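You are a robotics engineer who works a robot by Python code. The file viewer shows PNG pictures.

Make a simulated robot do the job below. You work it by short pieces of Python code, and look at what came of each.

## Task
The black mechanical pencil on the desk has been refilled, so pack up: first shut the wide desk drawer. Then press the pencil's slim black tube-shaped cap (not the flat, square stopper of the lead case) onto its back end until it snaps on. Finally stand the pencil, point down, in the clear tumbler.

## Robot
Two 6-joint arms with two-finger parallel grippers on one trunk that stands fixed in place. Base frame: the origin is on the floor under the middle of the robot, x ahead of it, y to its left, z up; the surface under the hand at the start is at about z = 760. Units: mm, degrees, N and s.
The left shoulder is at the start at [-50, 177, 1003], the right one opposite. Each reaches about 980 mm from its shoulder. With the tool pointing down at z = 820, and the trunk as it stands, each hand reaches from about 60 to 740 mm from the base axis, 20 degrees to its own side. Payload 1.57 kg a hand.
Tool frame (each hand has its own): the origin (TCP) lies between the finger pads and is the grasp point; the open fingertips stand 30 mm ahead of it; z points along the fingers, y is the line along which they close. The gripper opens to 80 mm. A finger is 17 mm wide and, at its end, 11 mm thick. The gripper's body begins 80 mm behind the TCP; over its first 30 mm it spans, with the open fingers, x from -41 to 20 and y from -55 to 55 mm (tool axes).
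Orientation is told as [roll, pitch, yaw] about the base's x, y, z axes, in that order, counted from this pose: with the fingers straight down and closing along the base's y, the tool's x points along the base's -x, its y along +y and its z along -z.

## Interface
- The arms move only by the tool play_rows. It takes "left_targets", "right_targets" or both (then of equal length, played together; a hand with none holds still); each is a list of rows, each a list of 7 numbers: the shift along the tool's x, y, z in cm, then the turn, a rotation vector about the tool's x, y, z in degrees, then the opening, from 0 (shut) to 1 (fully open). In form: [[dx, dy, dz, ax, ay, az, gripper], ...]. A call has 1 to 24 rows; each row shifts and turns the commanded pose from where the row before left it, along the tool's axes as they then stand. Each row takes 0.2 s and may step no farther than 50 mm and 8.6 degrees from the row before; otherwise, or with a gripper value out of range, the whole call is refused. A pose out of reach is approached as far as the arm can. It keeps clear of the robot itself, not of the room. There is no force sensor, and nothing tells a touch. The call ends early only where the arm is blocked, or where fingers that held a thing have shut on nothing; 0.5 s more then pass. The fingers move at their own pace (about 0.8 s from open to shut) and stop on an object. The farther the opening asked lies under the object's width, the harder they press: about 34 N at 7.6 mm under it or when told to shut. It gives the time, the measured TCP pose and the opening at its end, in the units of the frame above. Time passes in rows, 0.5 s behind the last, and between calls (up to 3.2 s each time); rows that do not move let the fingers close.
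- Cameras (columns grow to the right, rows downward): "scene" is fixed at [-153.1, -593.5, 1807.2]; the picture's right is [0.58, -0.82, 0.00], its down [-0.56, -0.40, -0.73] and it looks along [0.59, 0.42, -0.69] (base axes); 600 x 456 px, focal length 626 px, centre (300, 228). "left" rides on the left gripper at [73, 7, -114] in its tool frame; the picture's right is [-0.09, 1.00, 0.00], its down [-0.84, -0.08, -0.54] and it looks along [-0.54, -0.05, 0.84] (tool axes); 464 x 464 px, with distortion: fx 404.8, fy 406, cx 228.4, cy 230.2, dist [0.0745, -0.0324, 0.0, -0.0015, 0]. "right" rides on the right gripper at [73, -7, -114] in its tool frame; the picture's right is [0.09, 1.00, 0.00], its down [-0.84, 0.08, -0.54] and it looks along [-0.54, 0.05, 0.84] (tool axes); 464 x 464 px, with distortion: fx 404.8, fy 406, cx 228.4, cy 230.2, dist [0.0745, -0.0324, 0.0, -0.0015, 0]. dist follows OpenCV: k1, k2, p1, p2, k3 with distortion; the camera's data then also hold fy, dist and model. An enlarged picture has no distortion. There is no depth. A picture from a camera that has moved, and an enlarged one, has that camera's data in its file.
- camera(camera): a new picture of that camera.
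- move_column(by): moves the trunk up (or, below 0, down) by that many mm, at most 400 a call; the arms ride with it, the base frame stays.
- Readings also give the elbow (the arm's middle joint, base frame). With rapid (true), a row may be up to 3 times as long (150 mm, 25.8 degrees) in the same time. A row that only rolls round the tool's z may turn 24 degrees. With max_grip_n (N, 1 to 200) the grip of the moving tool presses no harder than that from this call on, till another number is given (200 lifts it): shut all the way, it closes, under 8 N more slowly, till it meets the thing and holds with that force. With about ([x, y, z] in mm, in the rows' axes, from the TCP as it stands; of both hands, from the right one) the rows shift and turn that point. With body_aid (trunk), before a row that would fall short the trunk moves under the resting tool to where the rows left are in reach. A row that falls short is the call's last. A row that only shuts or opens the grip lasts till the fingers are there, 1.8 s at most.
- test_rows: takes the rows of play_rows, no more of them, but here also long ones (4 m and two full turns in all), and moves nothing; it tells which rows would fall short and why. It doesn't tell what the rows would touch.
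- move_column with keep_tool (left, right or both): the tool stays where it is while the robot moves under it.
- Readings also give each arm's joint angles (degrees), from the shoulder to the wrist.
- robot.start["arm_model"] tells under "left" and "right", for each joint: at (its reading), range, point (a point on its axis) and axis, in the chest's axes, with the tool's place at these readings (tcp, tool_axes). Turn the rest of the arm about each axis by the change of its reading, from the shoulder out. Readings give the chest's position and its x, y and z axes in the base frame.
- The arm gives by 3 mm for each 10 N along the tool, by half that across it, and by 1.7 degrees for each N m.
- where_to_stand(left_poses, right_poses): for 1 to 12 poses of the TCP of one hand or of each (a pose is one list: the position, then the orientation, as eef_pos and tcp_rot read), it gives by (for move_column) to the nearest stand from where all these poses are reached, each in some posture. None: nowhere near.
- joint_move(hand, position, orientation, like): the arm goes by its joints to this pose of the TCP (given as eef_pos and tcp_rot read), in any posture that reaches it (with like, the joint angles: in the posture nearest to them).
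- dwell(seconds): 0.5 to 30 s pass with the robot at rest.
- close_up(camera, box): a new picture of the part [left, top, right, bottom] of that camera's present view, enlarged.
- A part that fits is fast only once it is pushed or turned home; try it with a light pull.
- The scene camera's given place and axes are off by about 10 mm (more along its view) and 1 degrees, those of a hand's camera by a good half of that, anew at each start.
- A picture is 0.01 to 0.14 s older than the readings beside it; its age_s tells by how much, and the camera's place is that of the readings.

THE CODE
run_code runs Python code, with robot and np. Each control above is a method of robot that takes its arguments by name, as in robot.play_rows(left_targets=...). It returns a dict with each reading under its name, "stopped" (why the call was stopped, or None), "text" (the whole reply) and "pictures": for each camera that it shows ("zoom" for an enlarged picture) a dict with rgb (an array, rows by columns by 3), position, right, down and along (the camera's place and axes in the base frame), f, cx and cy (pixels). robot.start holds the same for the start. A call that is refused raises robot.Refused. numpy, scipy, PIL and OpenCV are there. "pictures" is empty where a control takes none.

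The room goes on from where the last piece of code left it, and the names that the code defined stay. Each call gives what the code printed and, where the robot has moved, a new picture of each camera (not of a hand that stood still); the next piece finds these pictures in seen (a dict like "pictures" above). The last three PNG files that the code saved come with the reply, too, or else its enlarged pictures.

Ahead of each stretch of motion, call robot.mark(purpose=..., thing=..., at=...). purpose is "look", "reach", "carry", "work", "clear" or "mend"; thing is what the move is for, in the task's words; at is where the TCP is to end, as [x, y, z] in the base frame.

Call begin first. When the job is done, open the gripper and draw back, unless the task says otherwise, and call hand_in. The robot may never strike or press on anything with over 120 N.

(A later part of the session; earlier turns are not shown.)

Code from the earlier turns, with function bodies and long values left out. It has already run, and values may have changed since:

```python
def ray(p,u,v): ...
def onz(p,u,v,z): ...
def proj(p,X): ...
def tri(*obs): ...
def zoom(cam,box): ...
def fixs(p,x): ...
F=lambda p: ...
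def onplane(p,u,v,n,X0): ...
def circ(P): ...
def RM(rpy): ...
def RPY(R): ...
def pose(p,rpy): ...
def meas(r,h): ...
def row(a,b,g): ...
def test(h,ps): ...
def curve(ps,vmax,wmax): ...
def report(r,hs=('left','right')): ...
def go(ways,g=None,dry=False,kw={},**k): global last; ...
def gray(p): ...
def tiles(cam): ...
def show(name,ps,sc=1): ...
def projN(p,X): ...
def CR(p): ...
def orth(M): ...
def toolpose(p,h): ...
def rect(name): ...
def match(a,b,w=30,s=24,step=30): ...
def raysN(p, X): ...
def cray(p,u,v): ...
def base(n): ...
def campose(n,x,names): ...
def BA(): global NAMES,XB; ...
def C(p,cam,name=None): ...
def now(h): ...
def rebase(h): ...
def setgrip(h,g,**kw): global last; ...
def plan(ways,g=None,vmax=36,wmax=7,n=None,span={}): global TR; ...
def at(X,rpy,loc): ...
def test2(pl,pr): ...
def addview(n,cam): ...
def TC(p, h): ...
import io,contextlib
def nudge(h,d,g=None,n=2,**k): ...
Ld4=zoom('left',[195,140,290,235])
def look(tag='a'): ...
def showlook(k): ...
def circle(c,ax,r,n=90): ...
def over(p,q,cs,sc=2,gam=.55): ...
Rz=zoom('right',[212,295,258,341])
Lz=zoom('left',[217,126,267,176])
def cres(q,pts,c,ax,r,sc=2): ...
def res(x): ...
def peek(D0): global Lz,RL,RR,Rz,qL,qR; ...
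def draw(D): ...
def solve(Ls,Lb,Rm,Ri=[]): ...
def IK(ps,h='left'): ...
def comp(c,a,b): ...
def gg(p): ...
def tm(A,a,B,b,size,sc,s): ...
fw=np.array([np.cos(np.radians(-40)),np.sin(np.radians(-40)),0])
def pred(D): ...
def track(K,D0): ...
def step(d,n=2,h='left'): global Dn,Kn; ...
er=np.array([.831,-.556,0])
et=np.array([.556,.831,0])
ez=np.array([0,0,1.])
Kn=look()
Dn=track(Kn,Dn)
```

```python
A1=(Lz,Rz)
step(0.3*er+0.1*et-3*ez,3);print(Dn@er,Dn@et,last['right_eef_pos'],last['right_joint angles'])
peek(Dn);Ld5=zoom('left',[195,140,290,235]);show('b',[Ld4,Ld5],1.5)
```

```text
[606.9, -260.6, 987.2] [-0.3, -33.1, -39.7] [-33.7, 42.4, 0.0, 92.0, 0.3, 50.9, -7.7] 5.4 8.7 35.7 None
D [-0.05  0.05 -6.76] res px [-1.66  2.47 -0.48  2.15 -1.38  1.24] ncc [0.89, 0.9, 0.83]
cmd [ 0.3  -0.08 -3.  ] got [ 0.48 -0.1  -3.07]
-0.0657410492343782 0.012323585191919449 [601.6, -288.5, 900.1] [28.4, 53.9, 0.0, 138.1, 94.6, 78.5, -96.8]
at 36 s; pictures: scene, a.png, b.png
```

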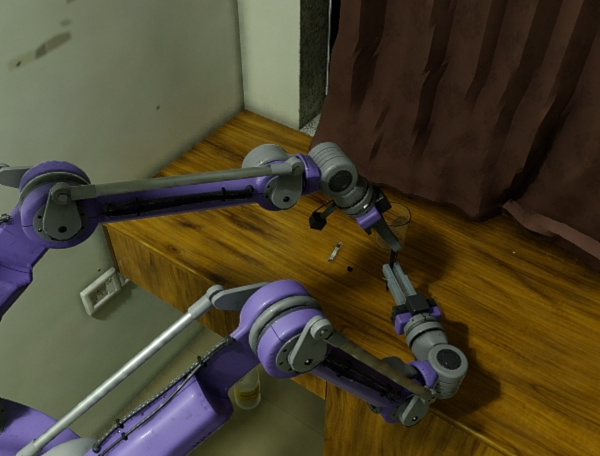

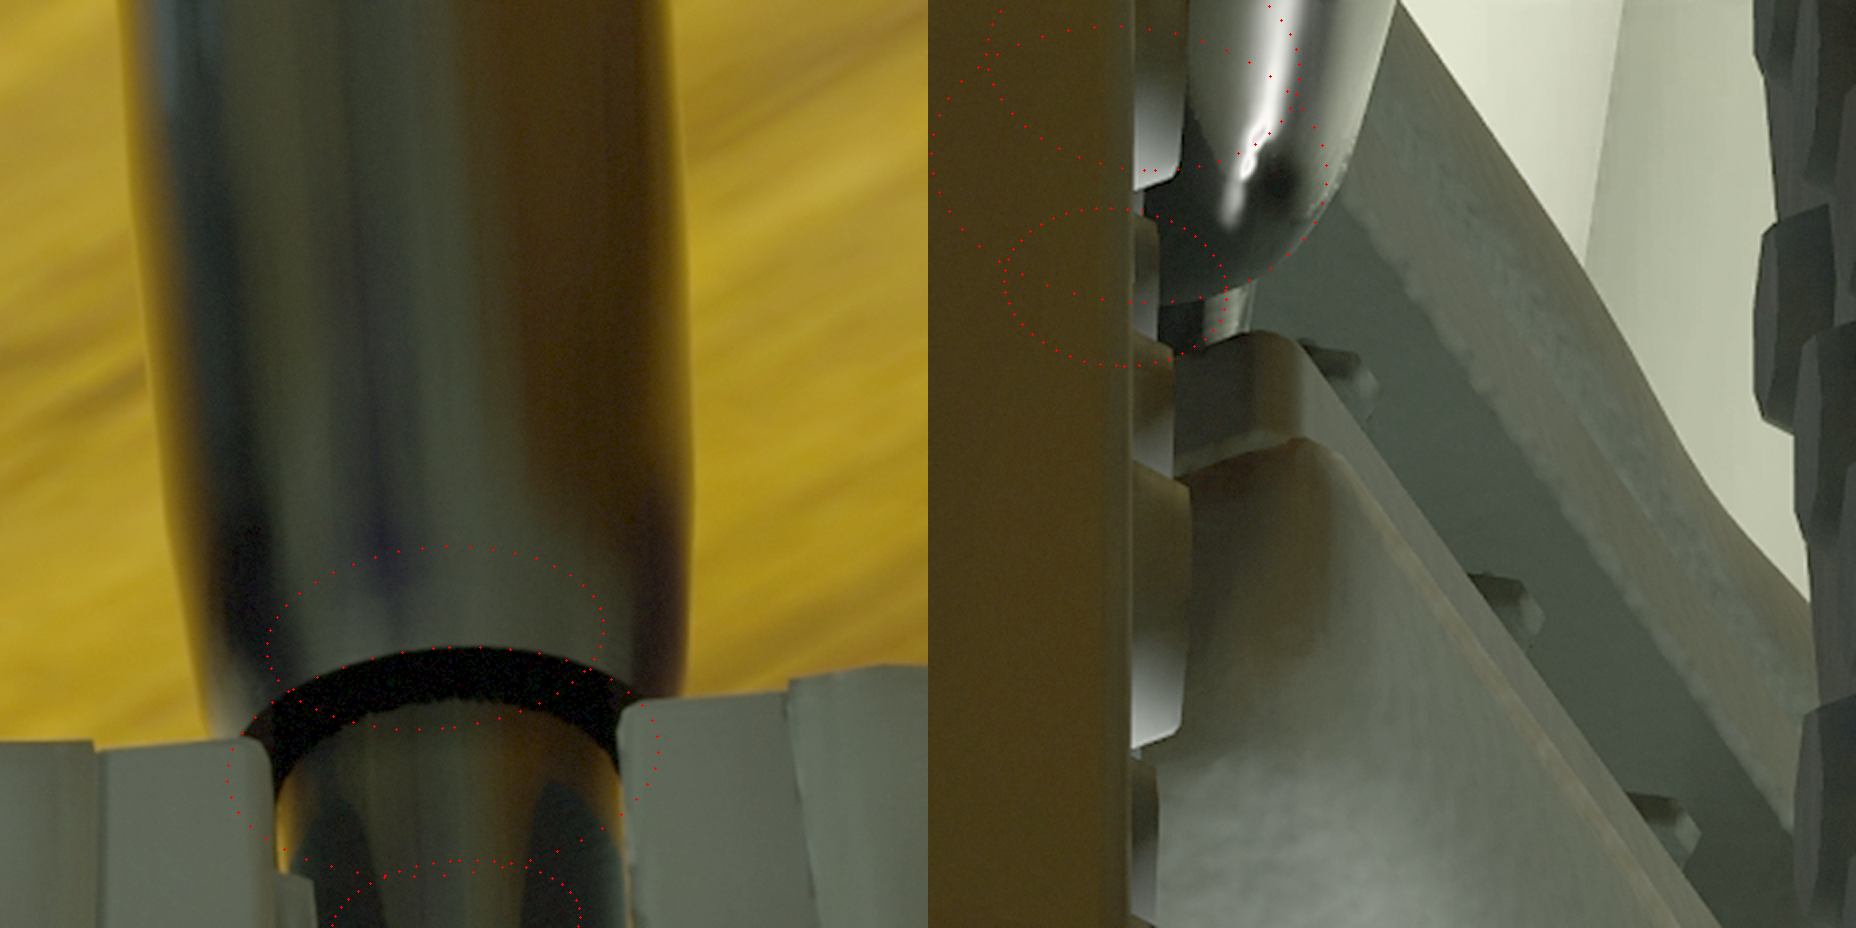

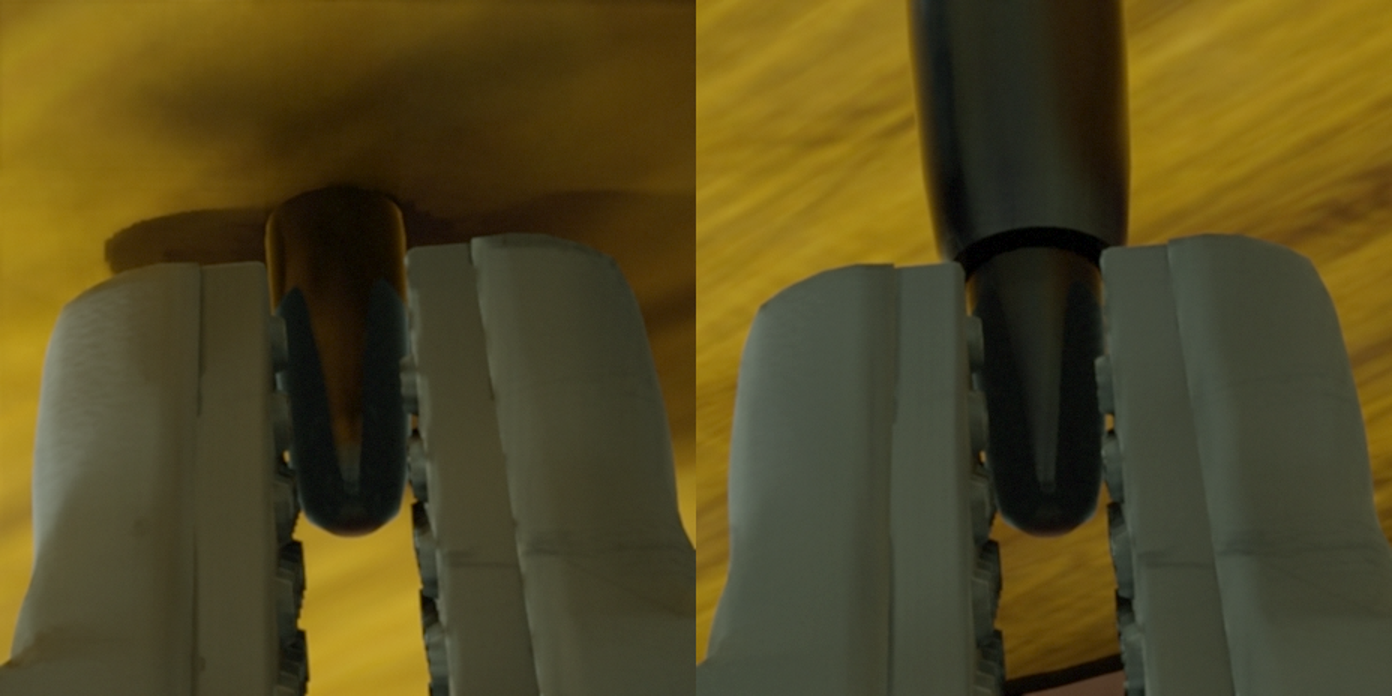

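```python
step(-2.8*ez,3);print(Dn@er,Dn@et,last['right_eef_pos'],last['right_joint angles'])
peek(Dn);Ld6=zoom('left',[195,140,290,235]);show('b',[Ld5,Ld6],1.5)
```

```text
[607.6, -260.8, 985.7] [-0.3, -33.1, -39.7] [-33.7, 42.2, 0.0, 92.5, 0.3, 50.7, -7.7] 5.4 8.7 36.4 None
D [-0.35  0.33 -7.59] res px [-1.61  2.36 -1.14  1.47 -0.6   1.8 ] ncc [0.79, 0.92, 0.85]
cmd [-0.  -0.  -2.8] got [-0.3   0.29 -0.83]
-0.47617505274906413 0.08115460347249519 [601.3, -288.5, 899.5] [28.4, 53.9, 0.0, 138.1, 94.5, 78.6, -96.9]
at 36 s; pictures: scene, right, a.png, b.png
```

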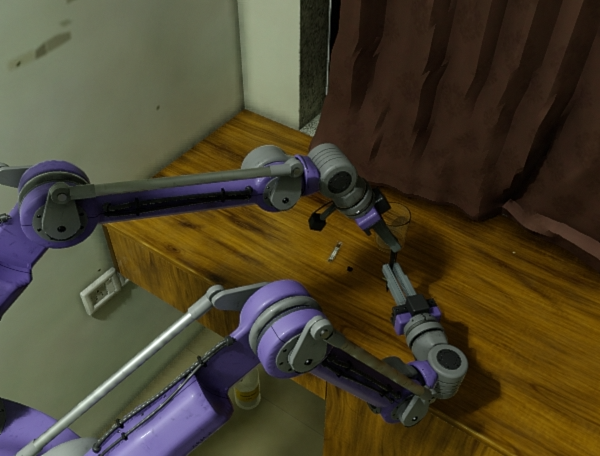

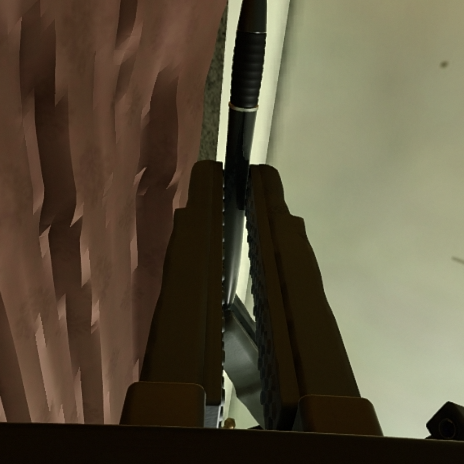

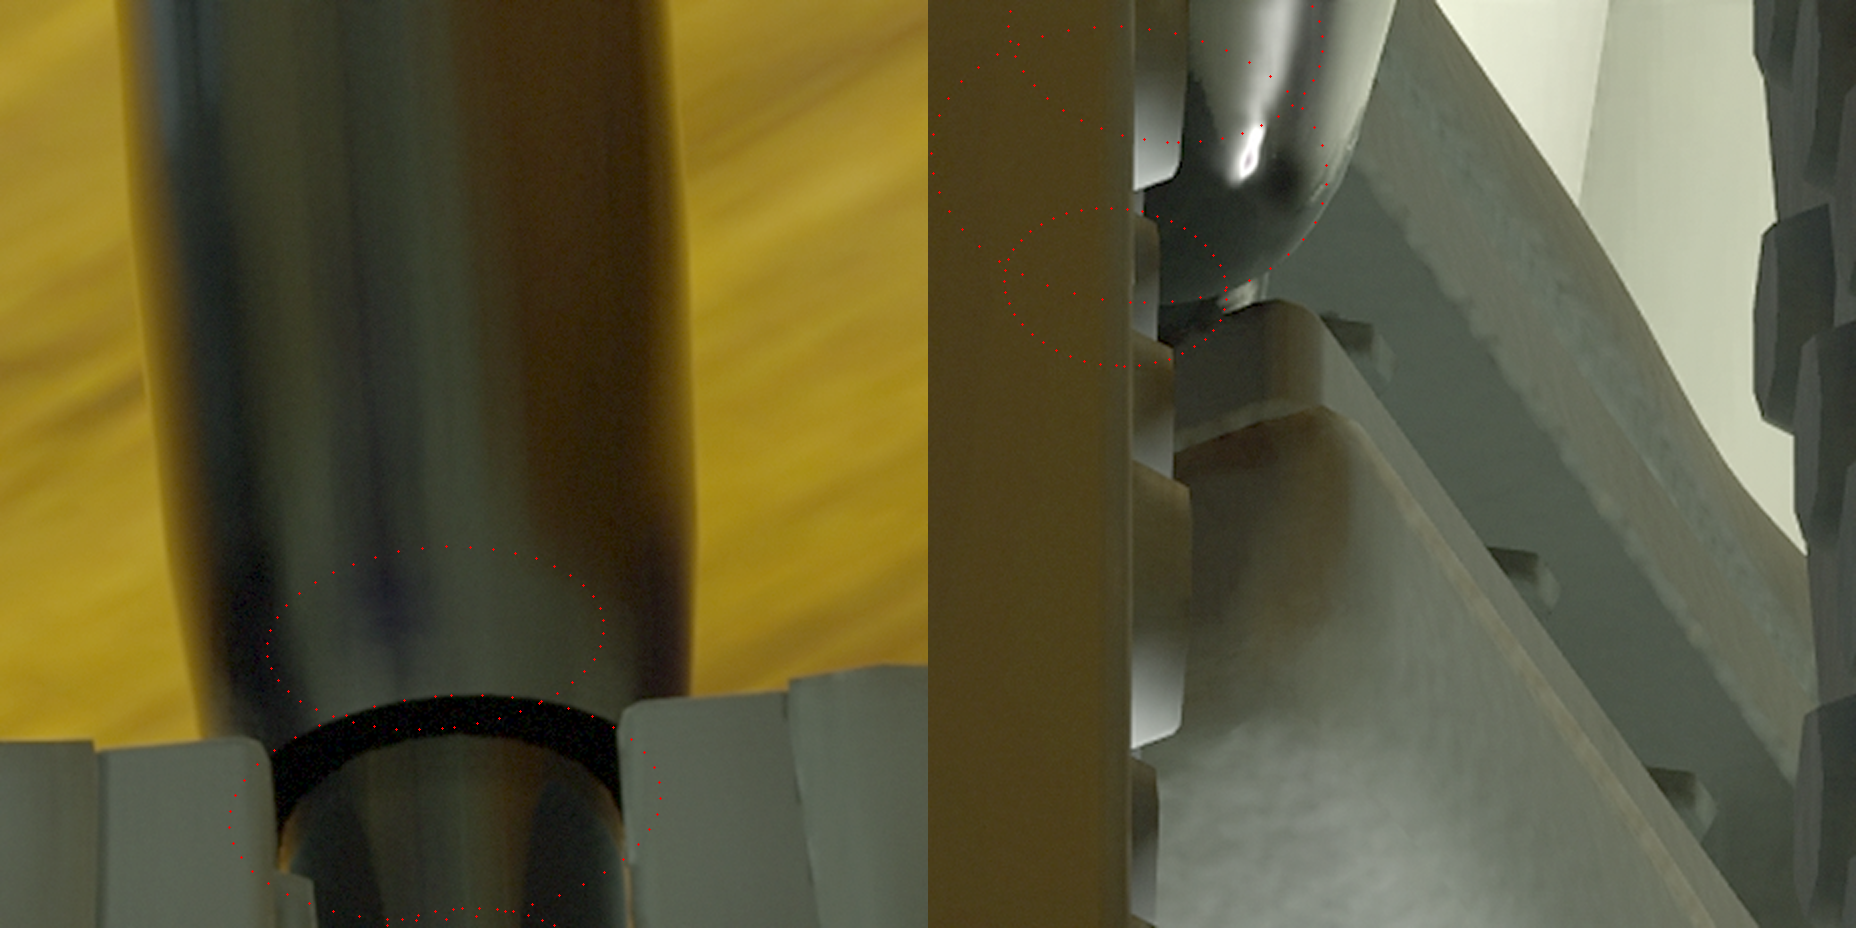

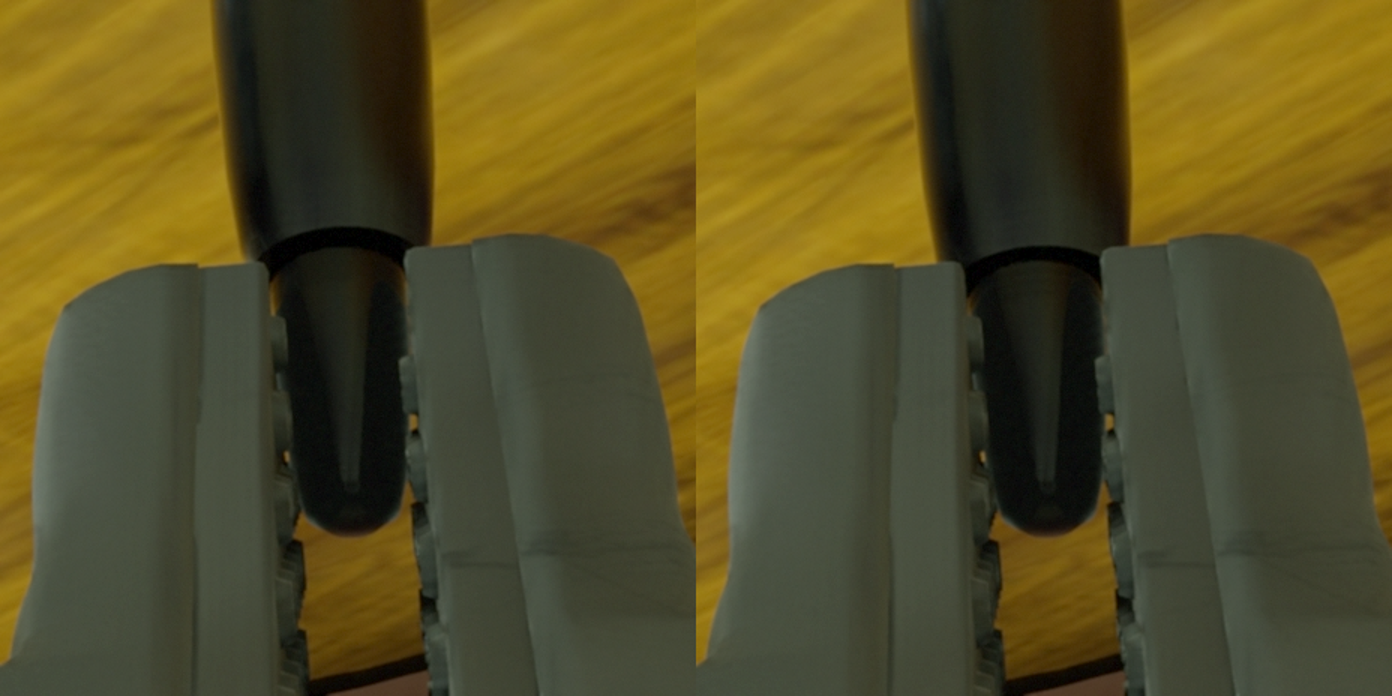

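```python
step(0.4*er-3*ez,3);print(Dn@er,Dn@et,last['right_eef_pos'],last['right_joint angles'])
peek(Dn);Ld7=zoom('left',[195,140,290,235]);show('b',[Ld6,Ld7],1.5)
```

```text
[606.7, -261.2, 984.7] [-0.3, -33.2, -39.7] [-33.7, 42.2, 0.0, 92.9, 0.3, 50.6, -7.8] 5.4 8.7 37.3 None
D [-0.4   0.36 -7.86] res px [-1.36  2.02 -0.61  1.78 -0.88  1.  ] ncc [0.76, 0.91, 0.9]
cmd [ 0.33 -0.22 -3.  ] got [-0.05  0.03 -0.27]
-0.5351189175181995 0.07459812580978423 [600.6, -289.0, 897.0] [28.4, 54.0, 0.0, 138.1, 94.2, 78.5, -96.7]
at 37 s; pictures: scene, right, a.png, b.png
```

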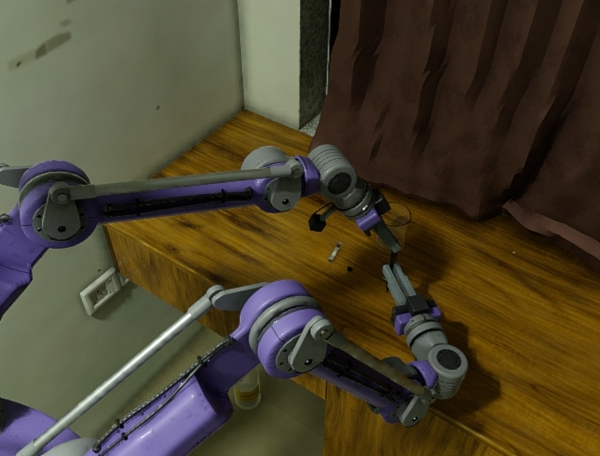

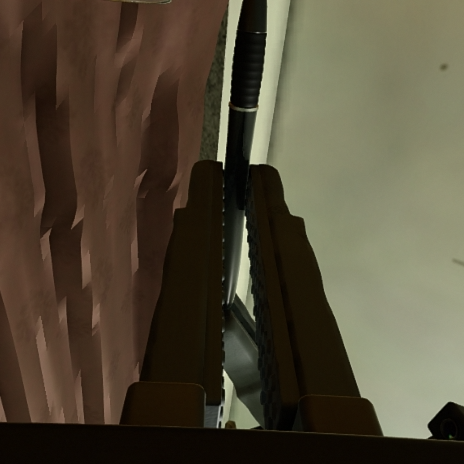

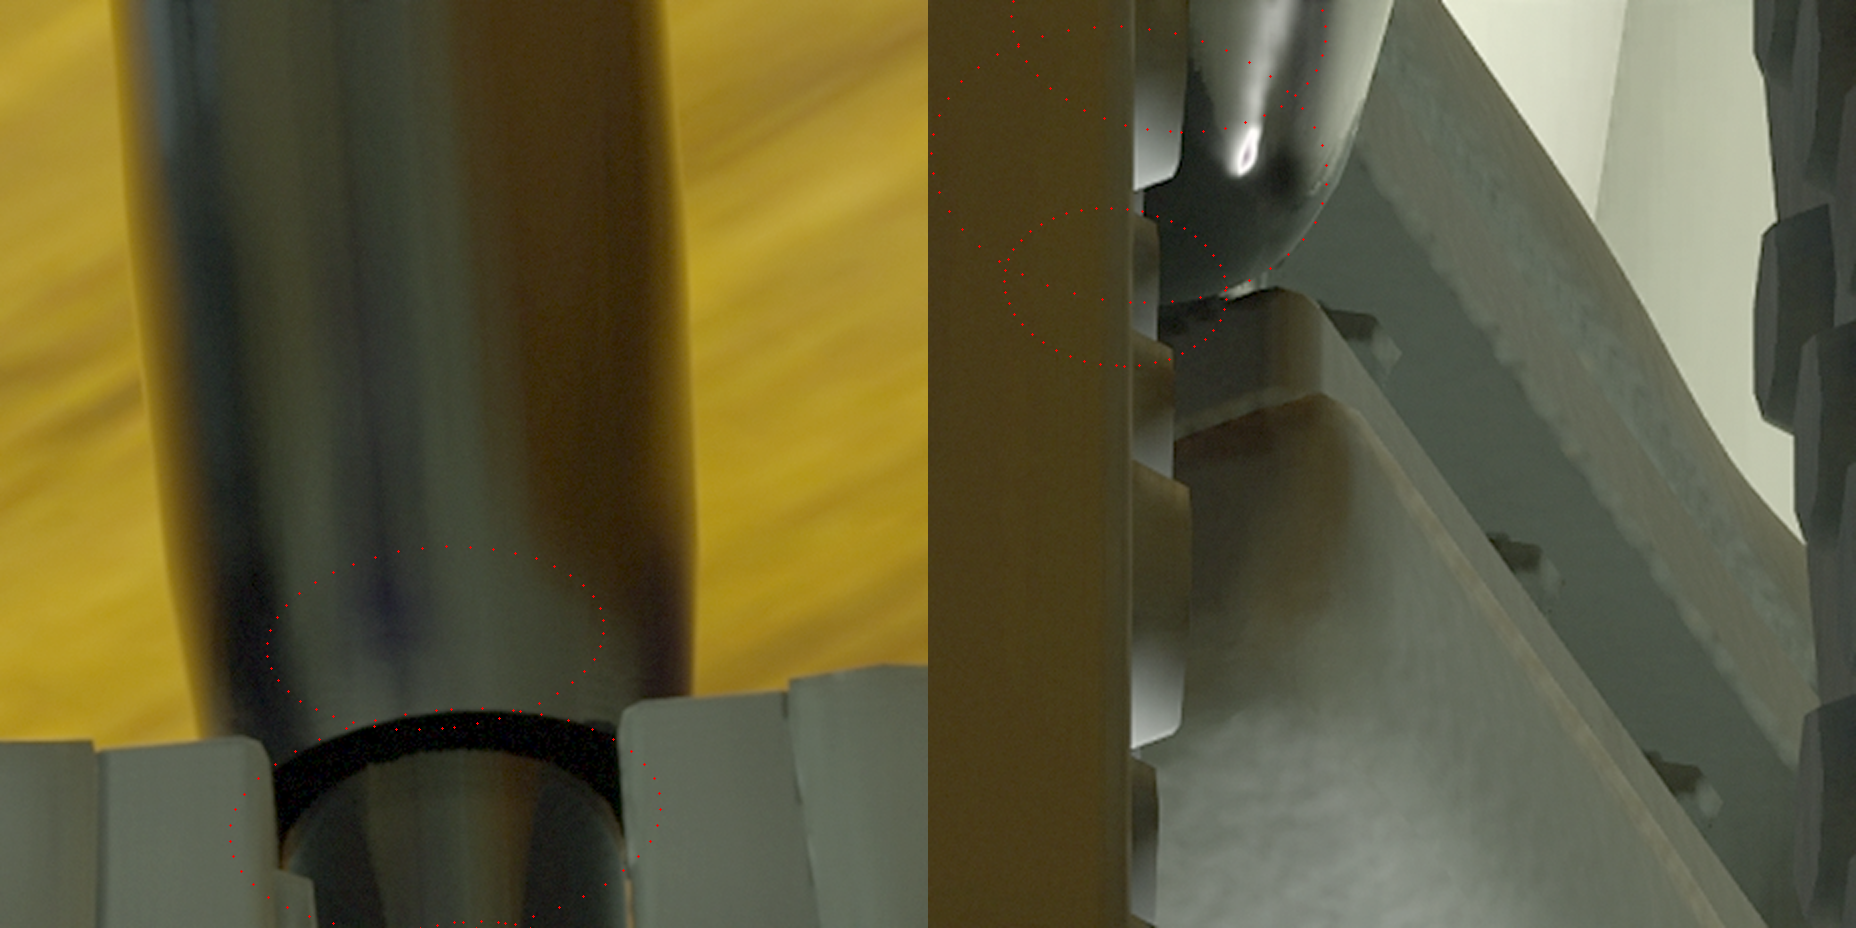

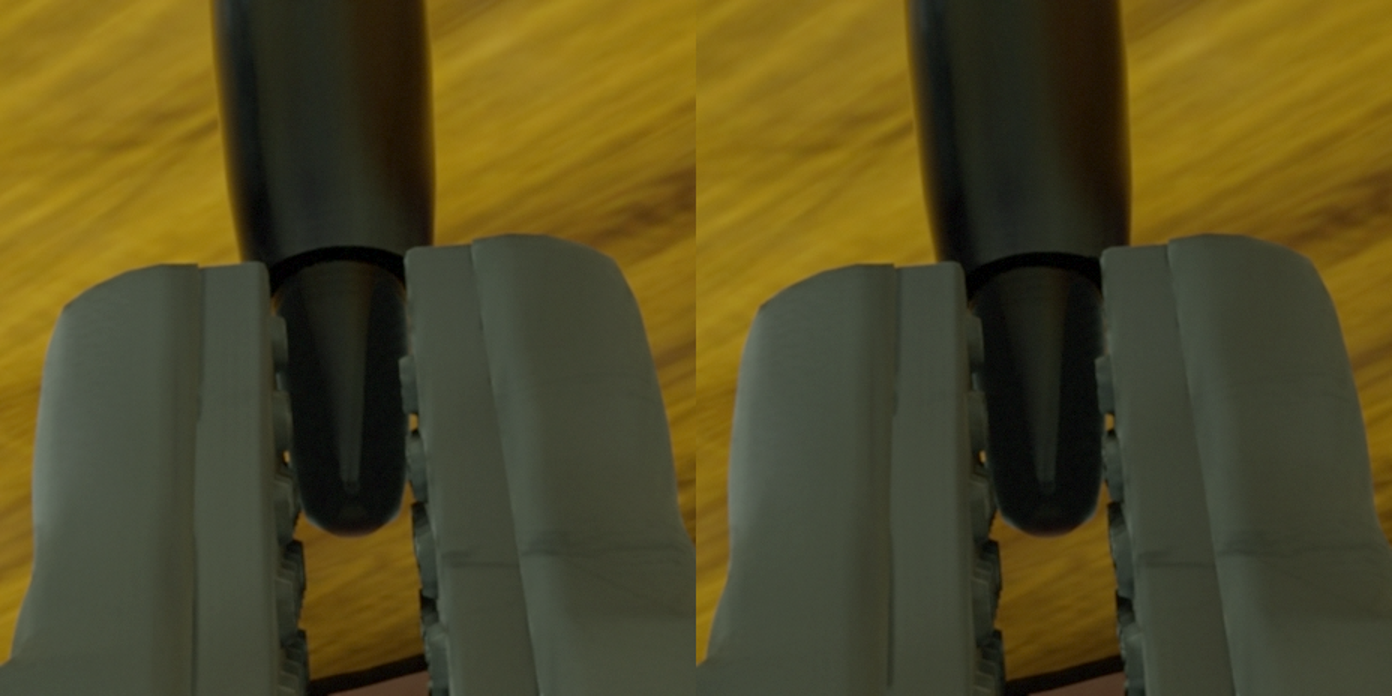

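```python
robot.mark(purpose='work',thing="pencil's cap",at=[607.2,-260.6,989])
d=-0.4*er+9.0*ez
with contextlib.redirect_stdout(io.StringIO()): r=nudge('left',d,n=4)
print(r['left_eef_pos'],r['right_eef_pos'],r['right_joint angles'])
Kn=look()
for z in(-7.5,-6):Dn=track(Kn,[0,0,z])
peek(Dn);Ld8=zoom('left',[195,140,290,235]);show('b',[Ld7,Ld8],1.5)
```

```text
[608.5, -261.9, 988.5] [601.8, -288.3, 900.6] [28.4, 53.8, 0.0, 138.0, 94.7, 78.4, -96.6]
D [ 0.11 -0.06 -6.38] res px [-1.9   2.78 -0.92  1.8  -1.17  2.05] ncc [0.91, 0.88, 0.87]
D [ 0.09 -0.05 -6.37] res px [-1.86  2.75 -0.55  2.3  -1.54  1.49] ncc [0.91, 0.88, 0.87]
at 38 s; pictures: scene, right, left, a.png, b.png
```

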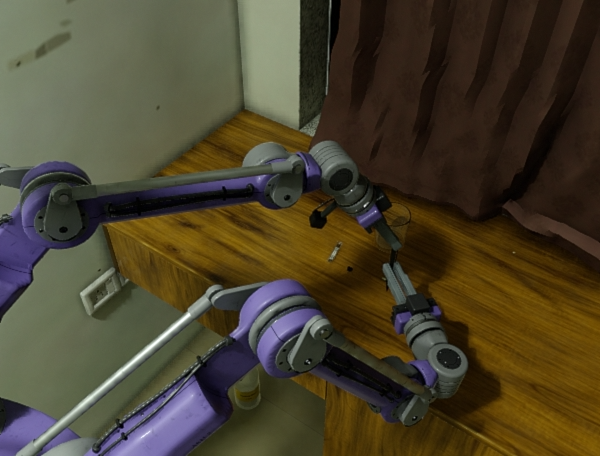

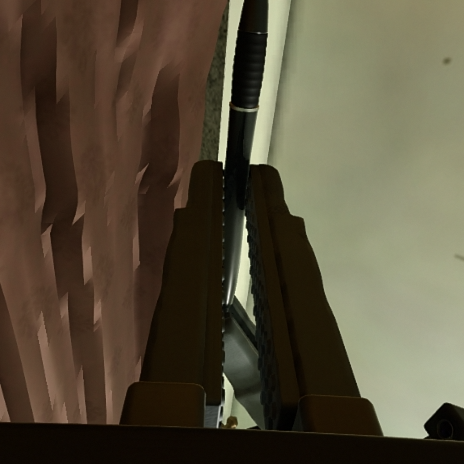

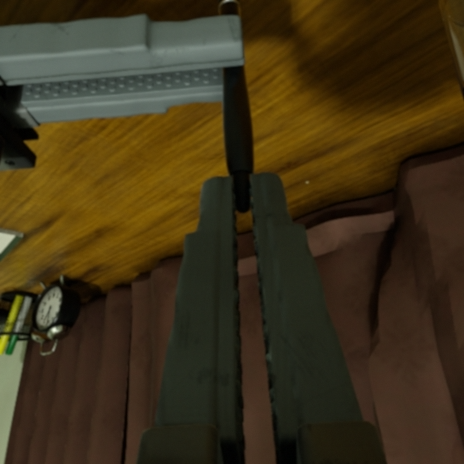

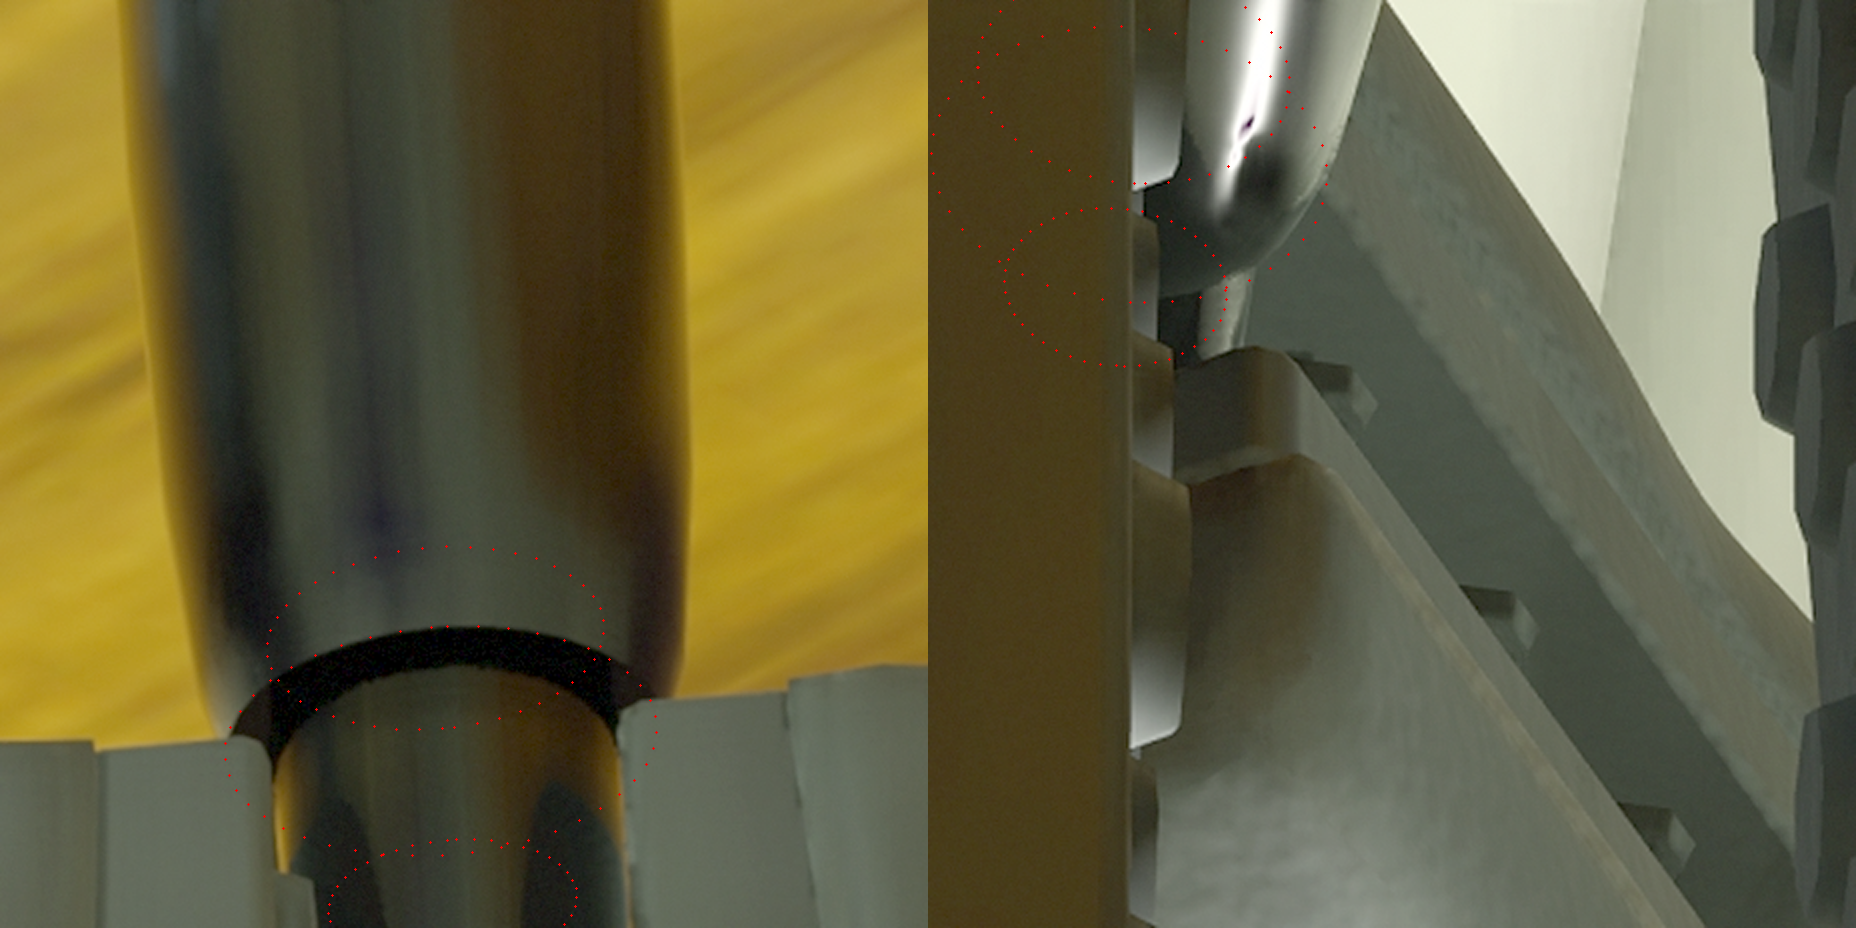

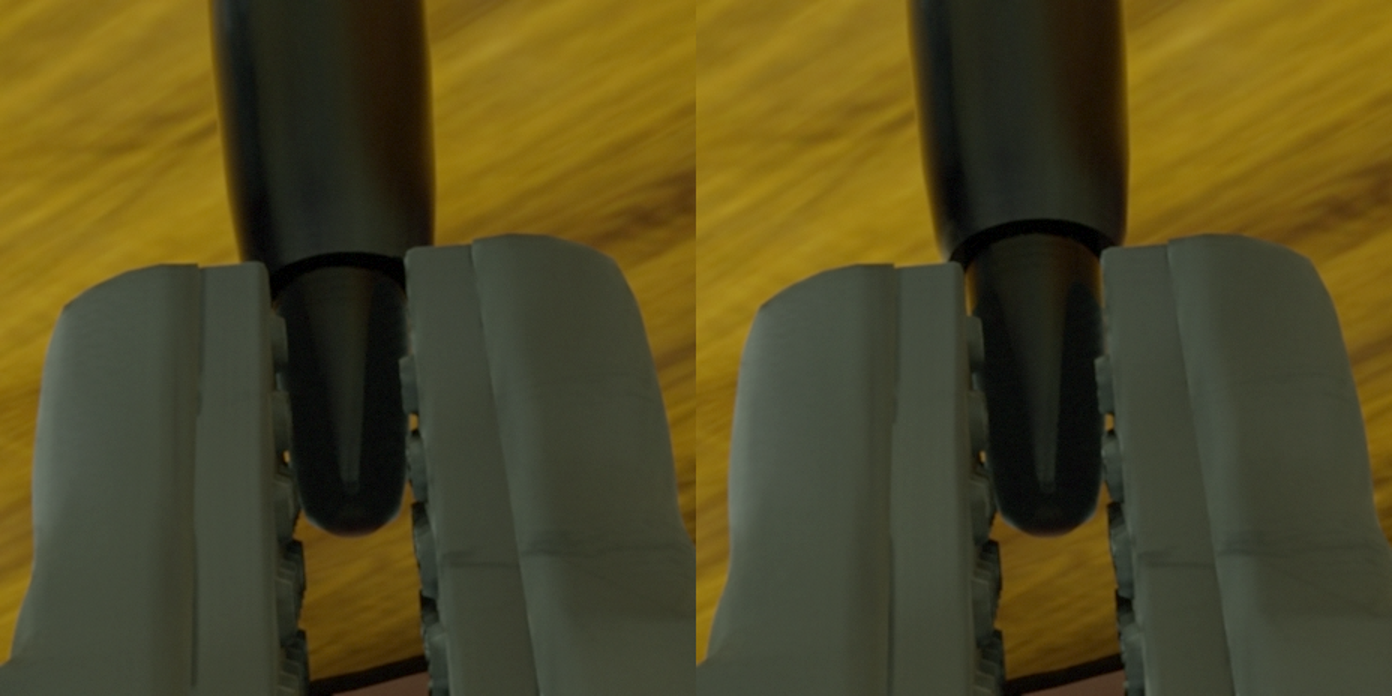

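```python
with contextlib.redirect_stdout(io.StringIO()): r=nudge('left',2.5*ez,n=3)
print(r['left_eef_pos'],r['right_eef_pos'],r['right_joint angles'])
Kn=look()
for z in(-6,-4):Dn=track(Kn,[0,0,z])
peek(Dn);Ld9=zoom('left',[195,140,290,235]);show('b',[Ld8,Ld9],1.5)
```

```text
[609.2, -261.4, 990.9] [602.4, -288.0, 901.6] [28.3, 53.8, 0.0, 138.0, 94.9, 78.5, -96.7]
D [ 0.09 -0.09 -5.74] res px [-1.52  2.18 -1.13  0.79 -0.51  2.26] ncc [0.95, 0.94, 0.87]
D [ 0.08 -0.08 -5.72] res px [-1.44  2.1  -0.72  1.23 -0.87  1.69] ncc [0.95, 0.94, 0.87]
at 39 s; pictures: scene, right, a.png, b.png
```

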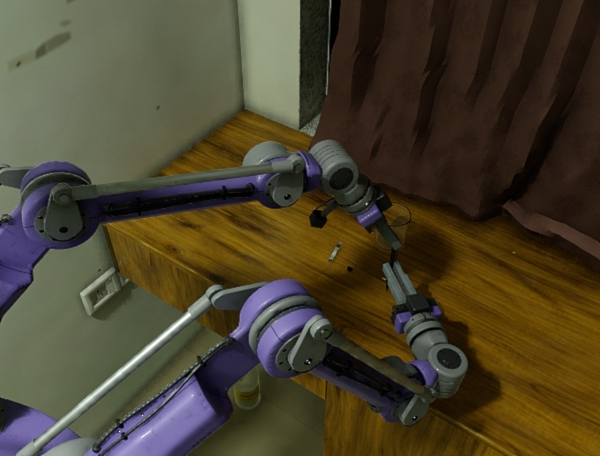

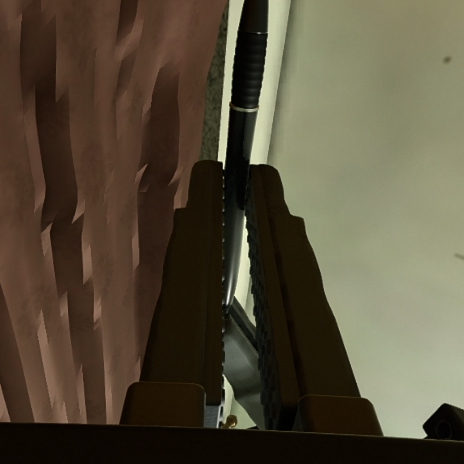

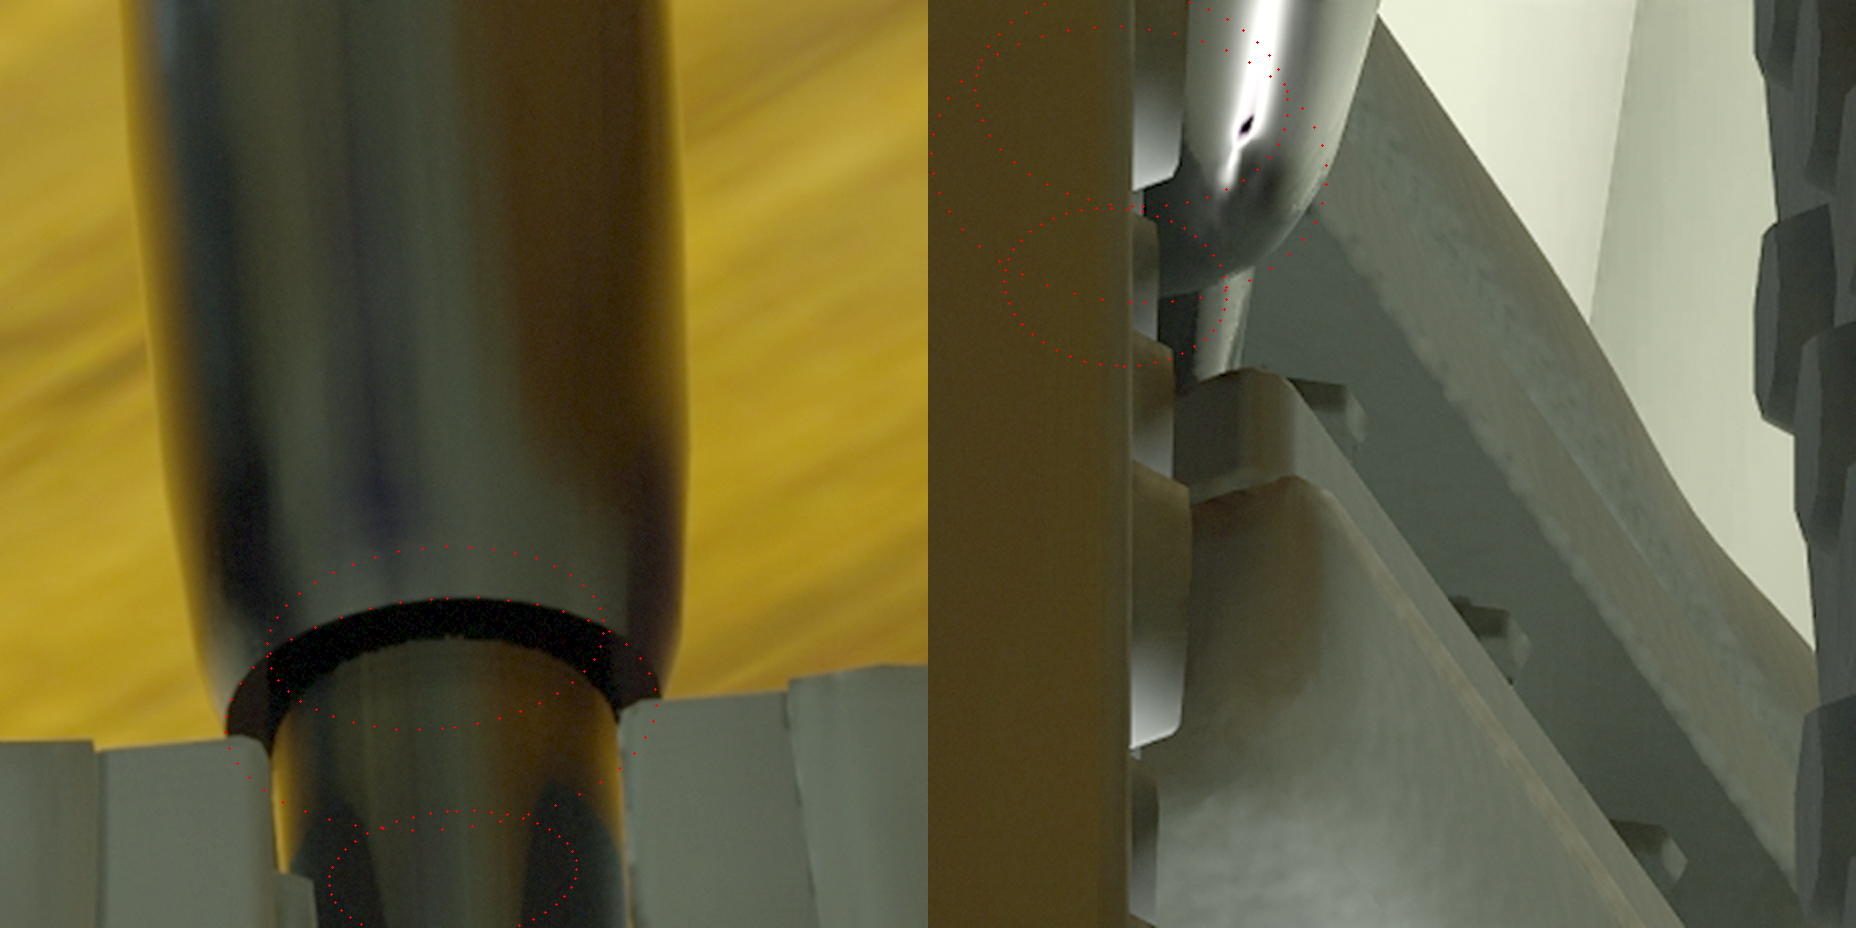

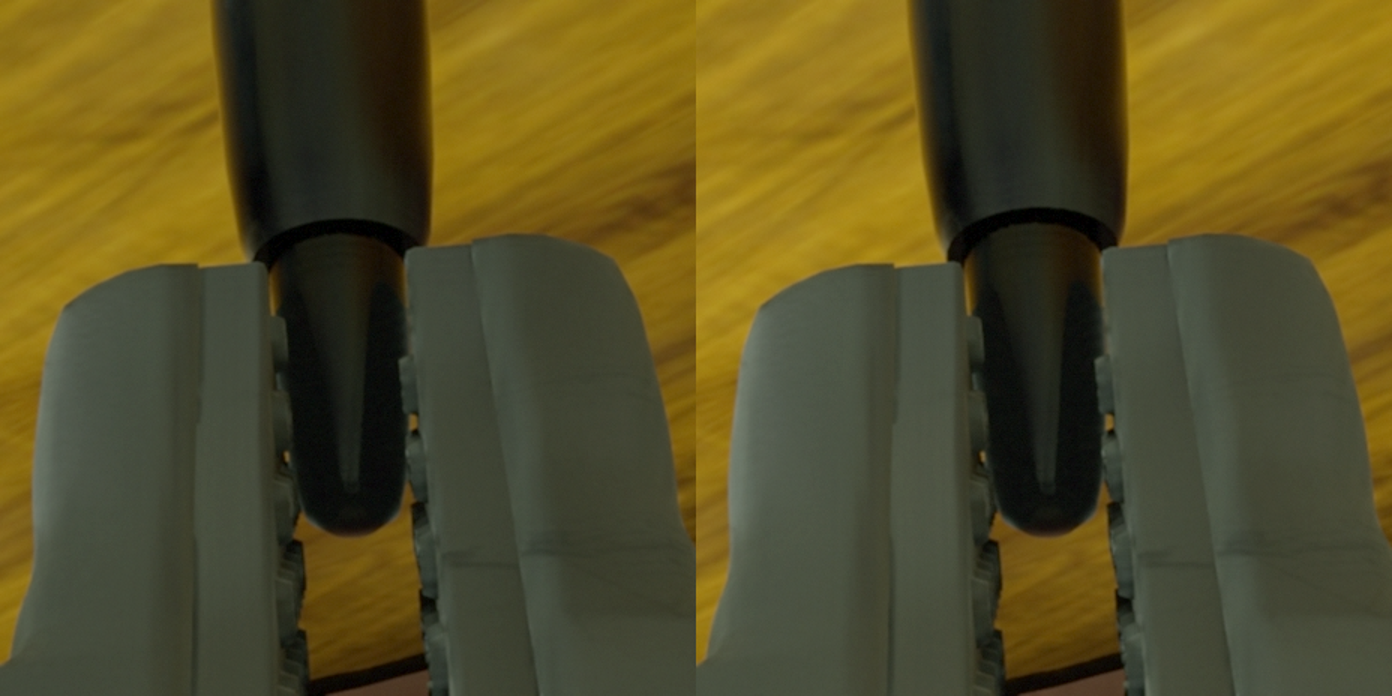

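```python
robot.mark(purpose='clear',thing="pencil's cap",at=[608,-261,992])
setgrip('left',0.25)
Ld10=zoom('left',[195,140,290,235]);show('b',[Ld8,Ld9,Ld10],1.3)
Rz2=zoom('right',[212,295,258,341]);show('a',[Rz,Rz2],1.5)
for p in(Ld5,Ld7,Ld8,Ld9,Ld10):
    a,ca=tm(gg(Ld8),[225,150],gg(p),[225,150],(30,14),1,40);b,cb_=tm(gg(Ld8),[238,345],gg(p),[238,345],(26,16),1,40);print(a,b,b-a,ca,cb_)
```

```text
left [609.5, -261.7, 990.8] [-0.2, -33.0, -39.9] gap 20.5 err [ 1.23 -0.67  0.26] [-0.06  0.18 -0.01] q [-33.8, 42.5, 0.0, 91.3, 0.1, 50.9, -7.7]
t 39.7 stopped None chest [-79.0, 0.3, 1006.7]
[225.88 156.21] [238.03 344.97] [ 12.15 188.76] 0.93491066 0.99906194
[227.04 172.08] [238.12 345.07] [ 11.08 172.98] 0.9898552 0.99837095
[225.   149.99] [238.   345.02] [ 13.01 195.03] 0.9999996 1.0
[223.7  142.51] [237.94 344.95] [ 14.24 202.44] 0.984449 0.9991141
[219.3  126.49] [234.46 330.9 ] [ 15.16 204.41] 0.98393595 0.97827864
at 40 s; pictures: scene, right, left, b.png, a.png
```

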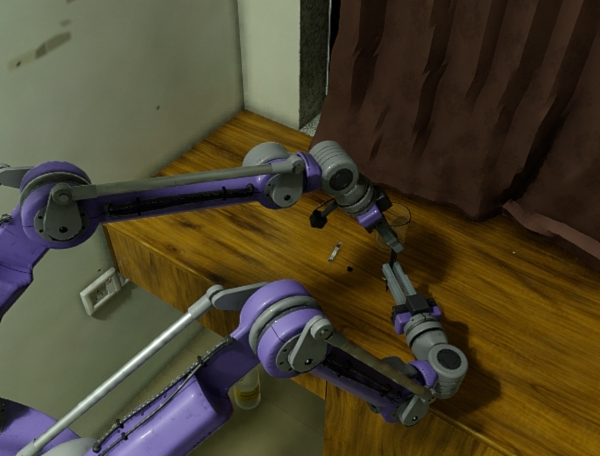

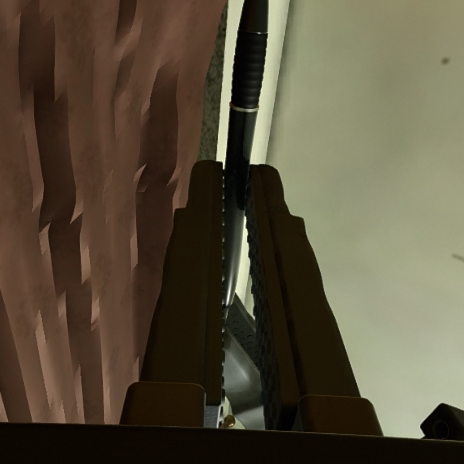

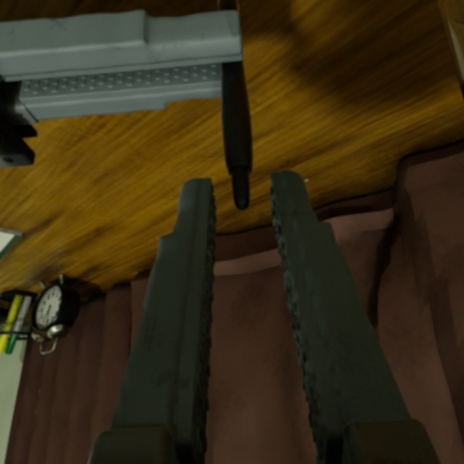

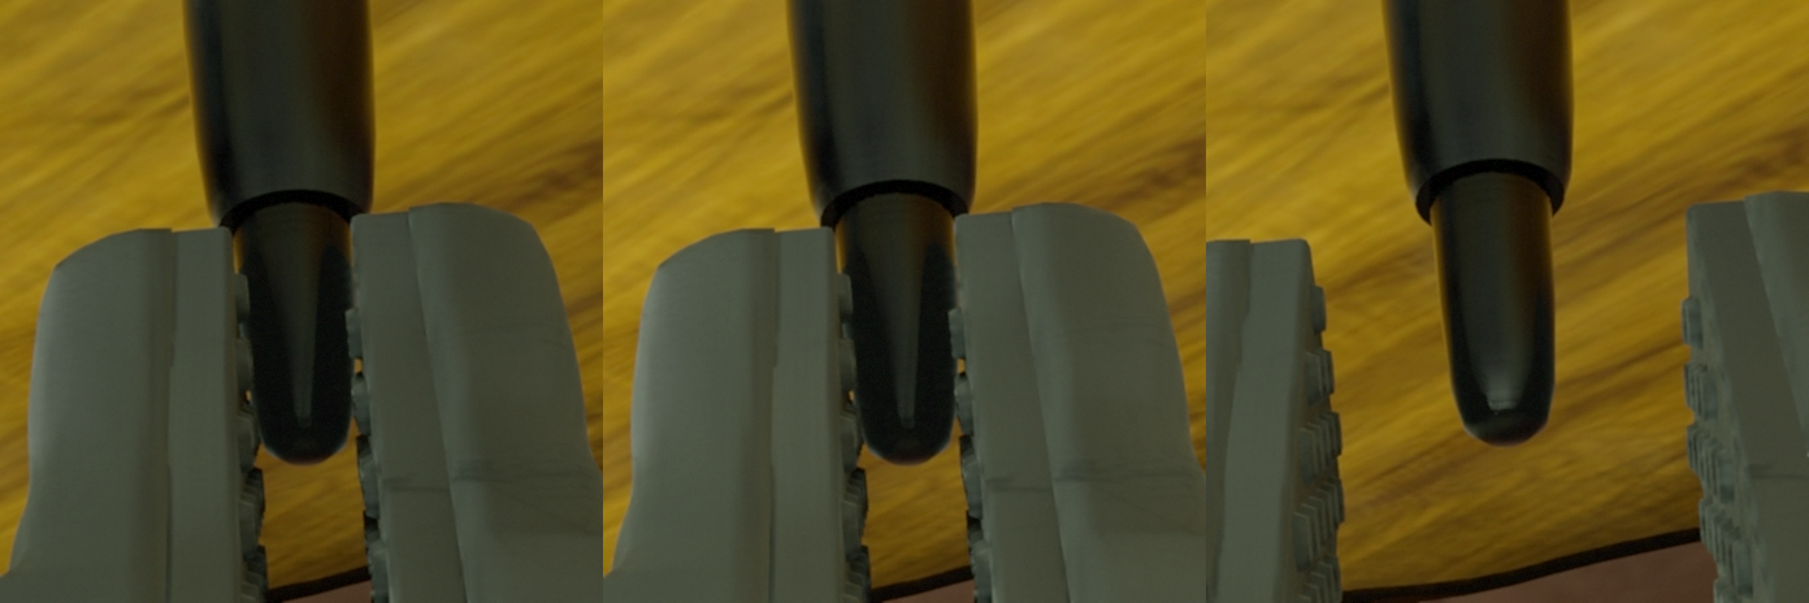

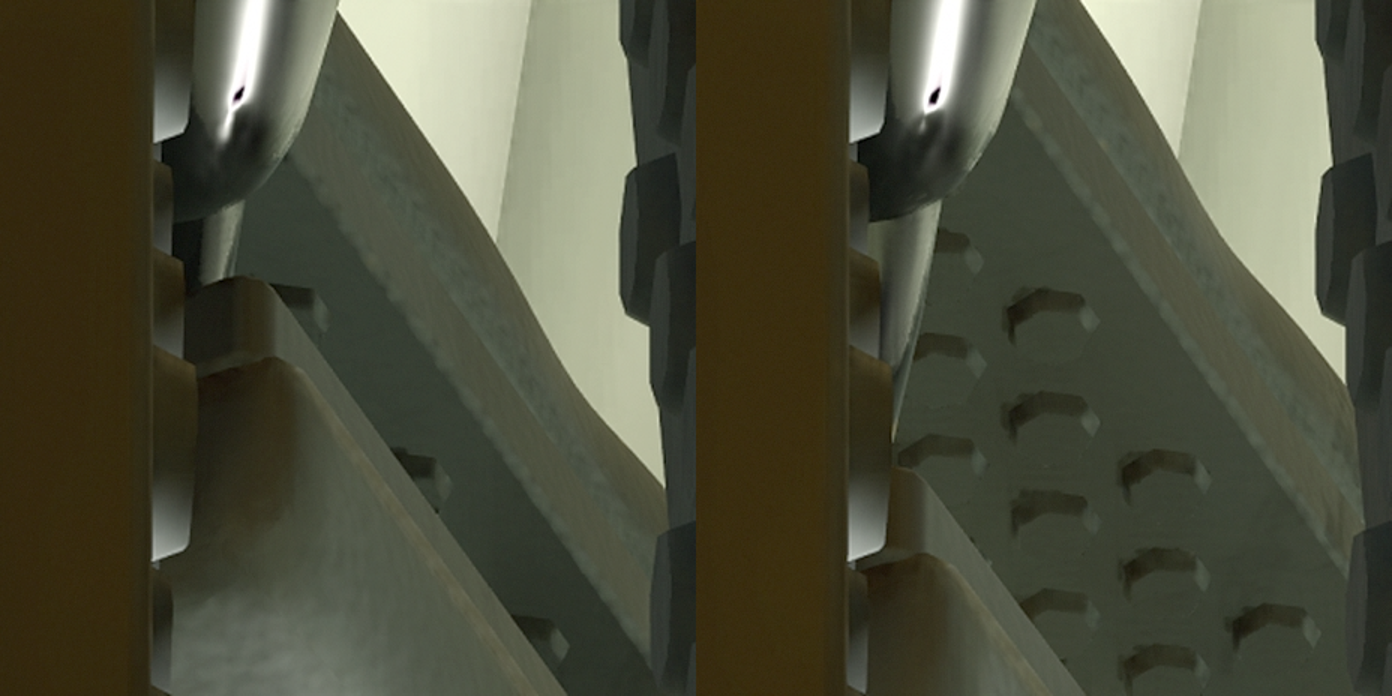

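```python
robot.mark(purpose='work',thing="pencil's cap",at=[610,-263,987])
with contextlib.redirect_stdout(io.StringIO()): r=nudge('left',2.0*ez+1.8*fw,n=2)
Ld11=zoom('left',[195,140,290,235]);Rz3=zoom('right',[212,295,258,341]);show('b',[Ld10,Ld11],1.3);show('a',[Rz2,Rz3],1.5)
def expo(p,v0=130):
    a,ca=tm(gg(Ld10),[219.3,126.5],gg(p),[222,v0],(30,14),1,60);b,cb_=tm(gg(Ld10),[234.5,330.9],gg(p),[236,v0+190],(26,16),1,60);print('rim',a,'dome',b,'exposed px',(b-a)[1].round(1),round(float(ca),2),round(float(cb_),2))
expo(Ld11,100)
```

```text
rim [218.46 100.58] dome [233.84 304.67] exposed px 204.1 0.99 0.99
at 40 s; pictures: scene, right, b.png, a.png
```

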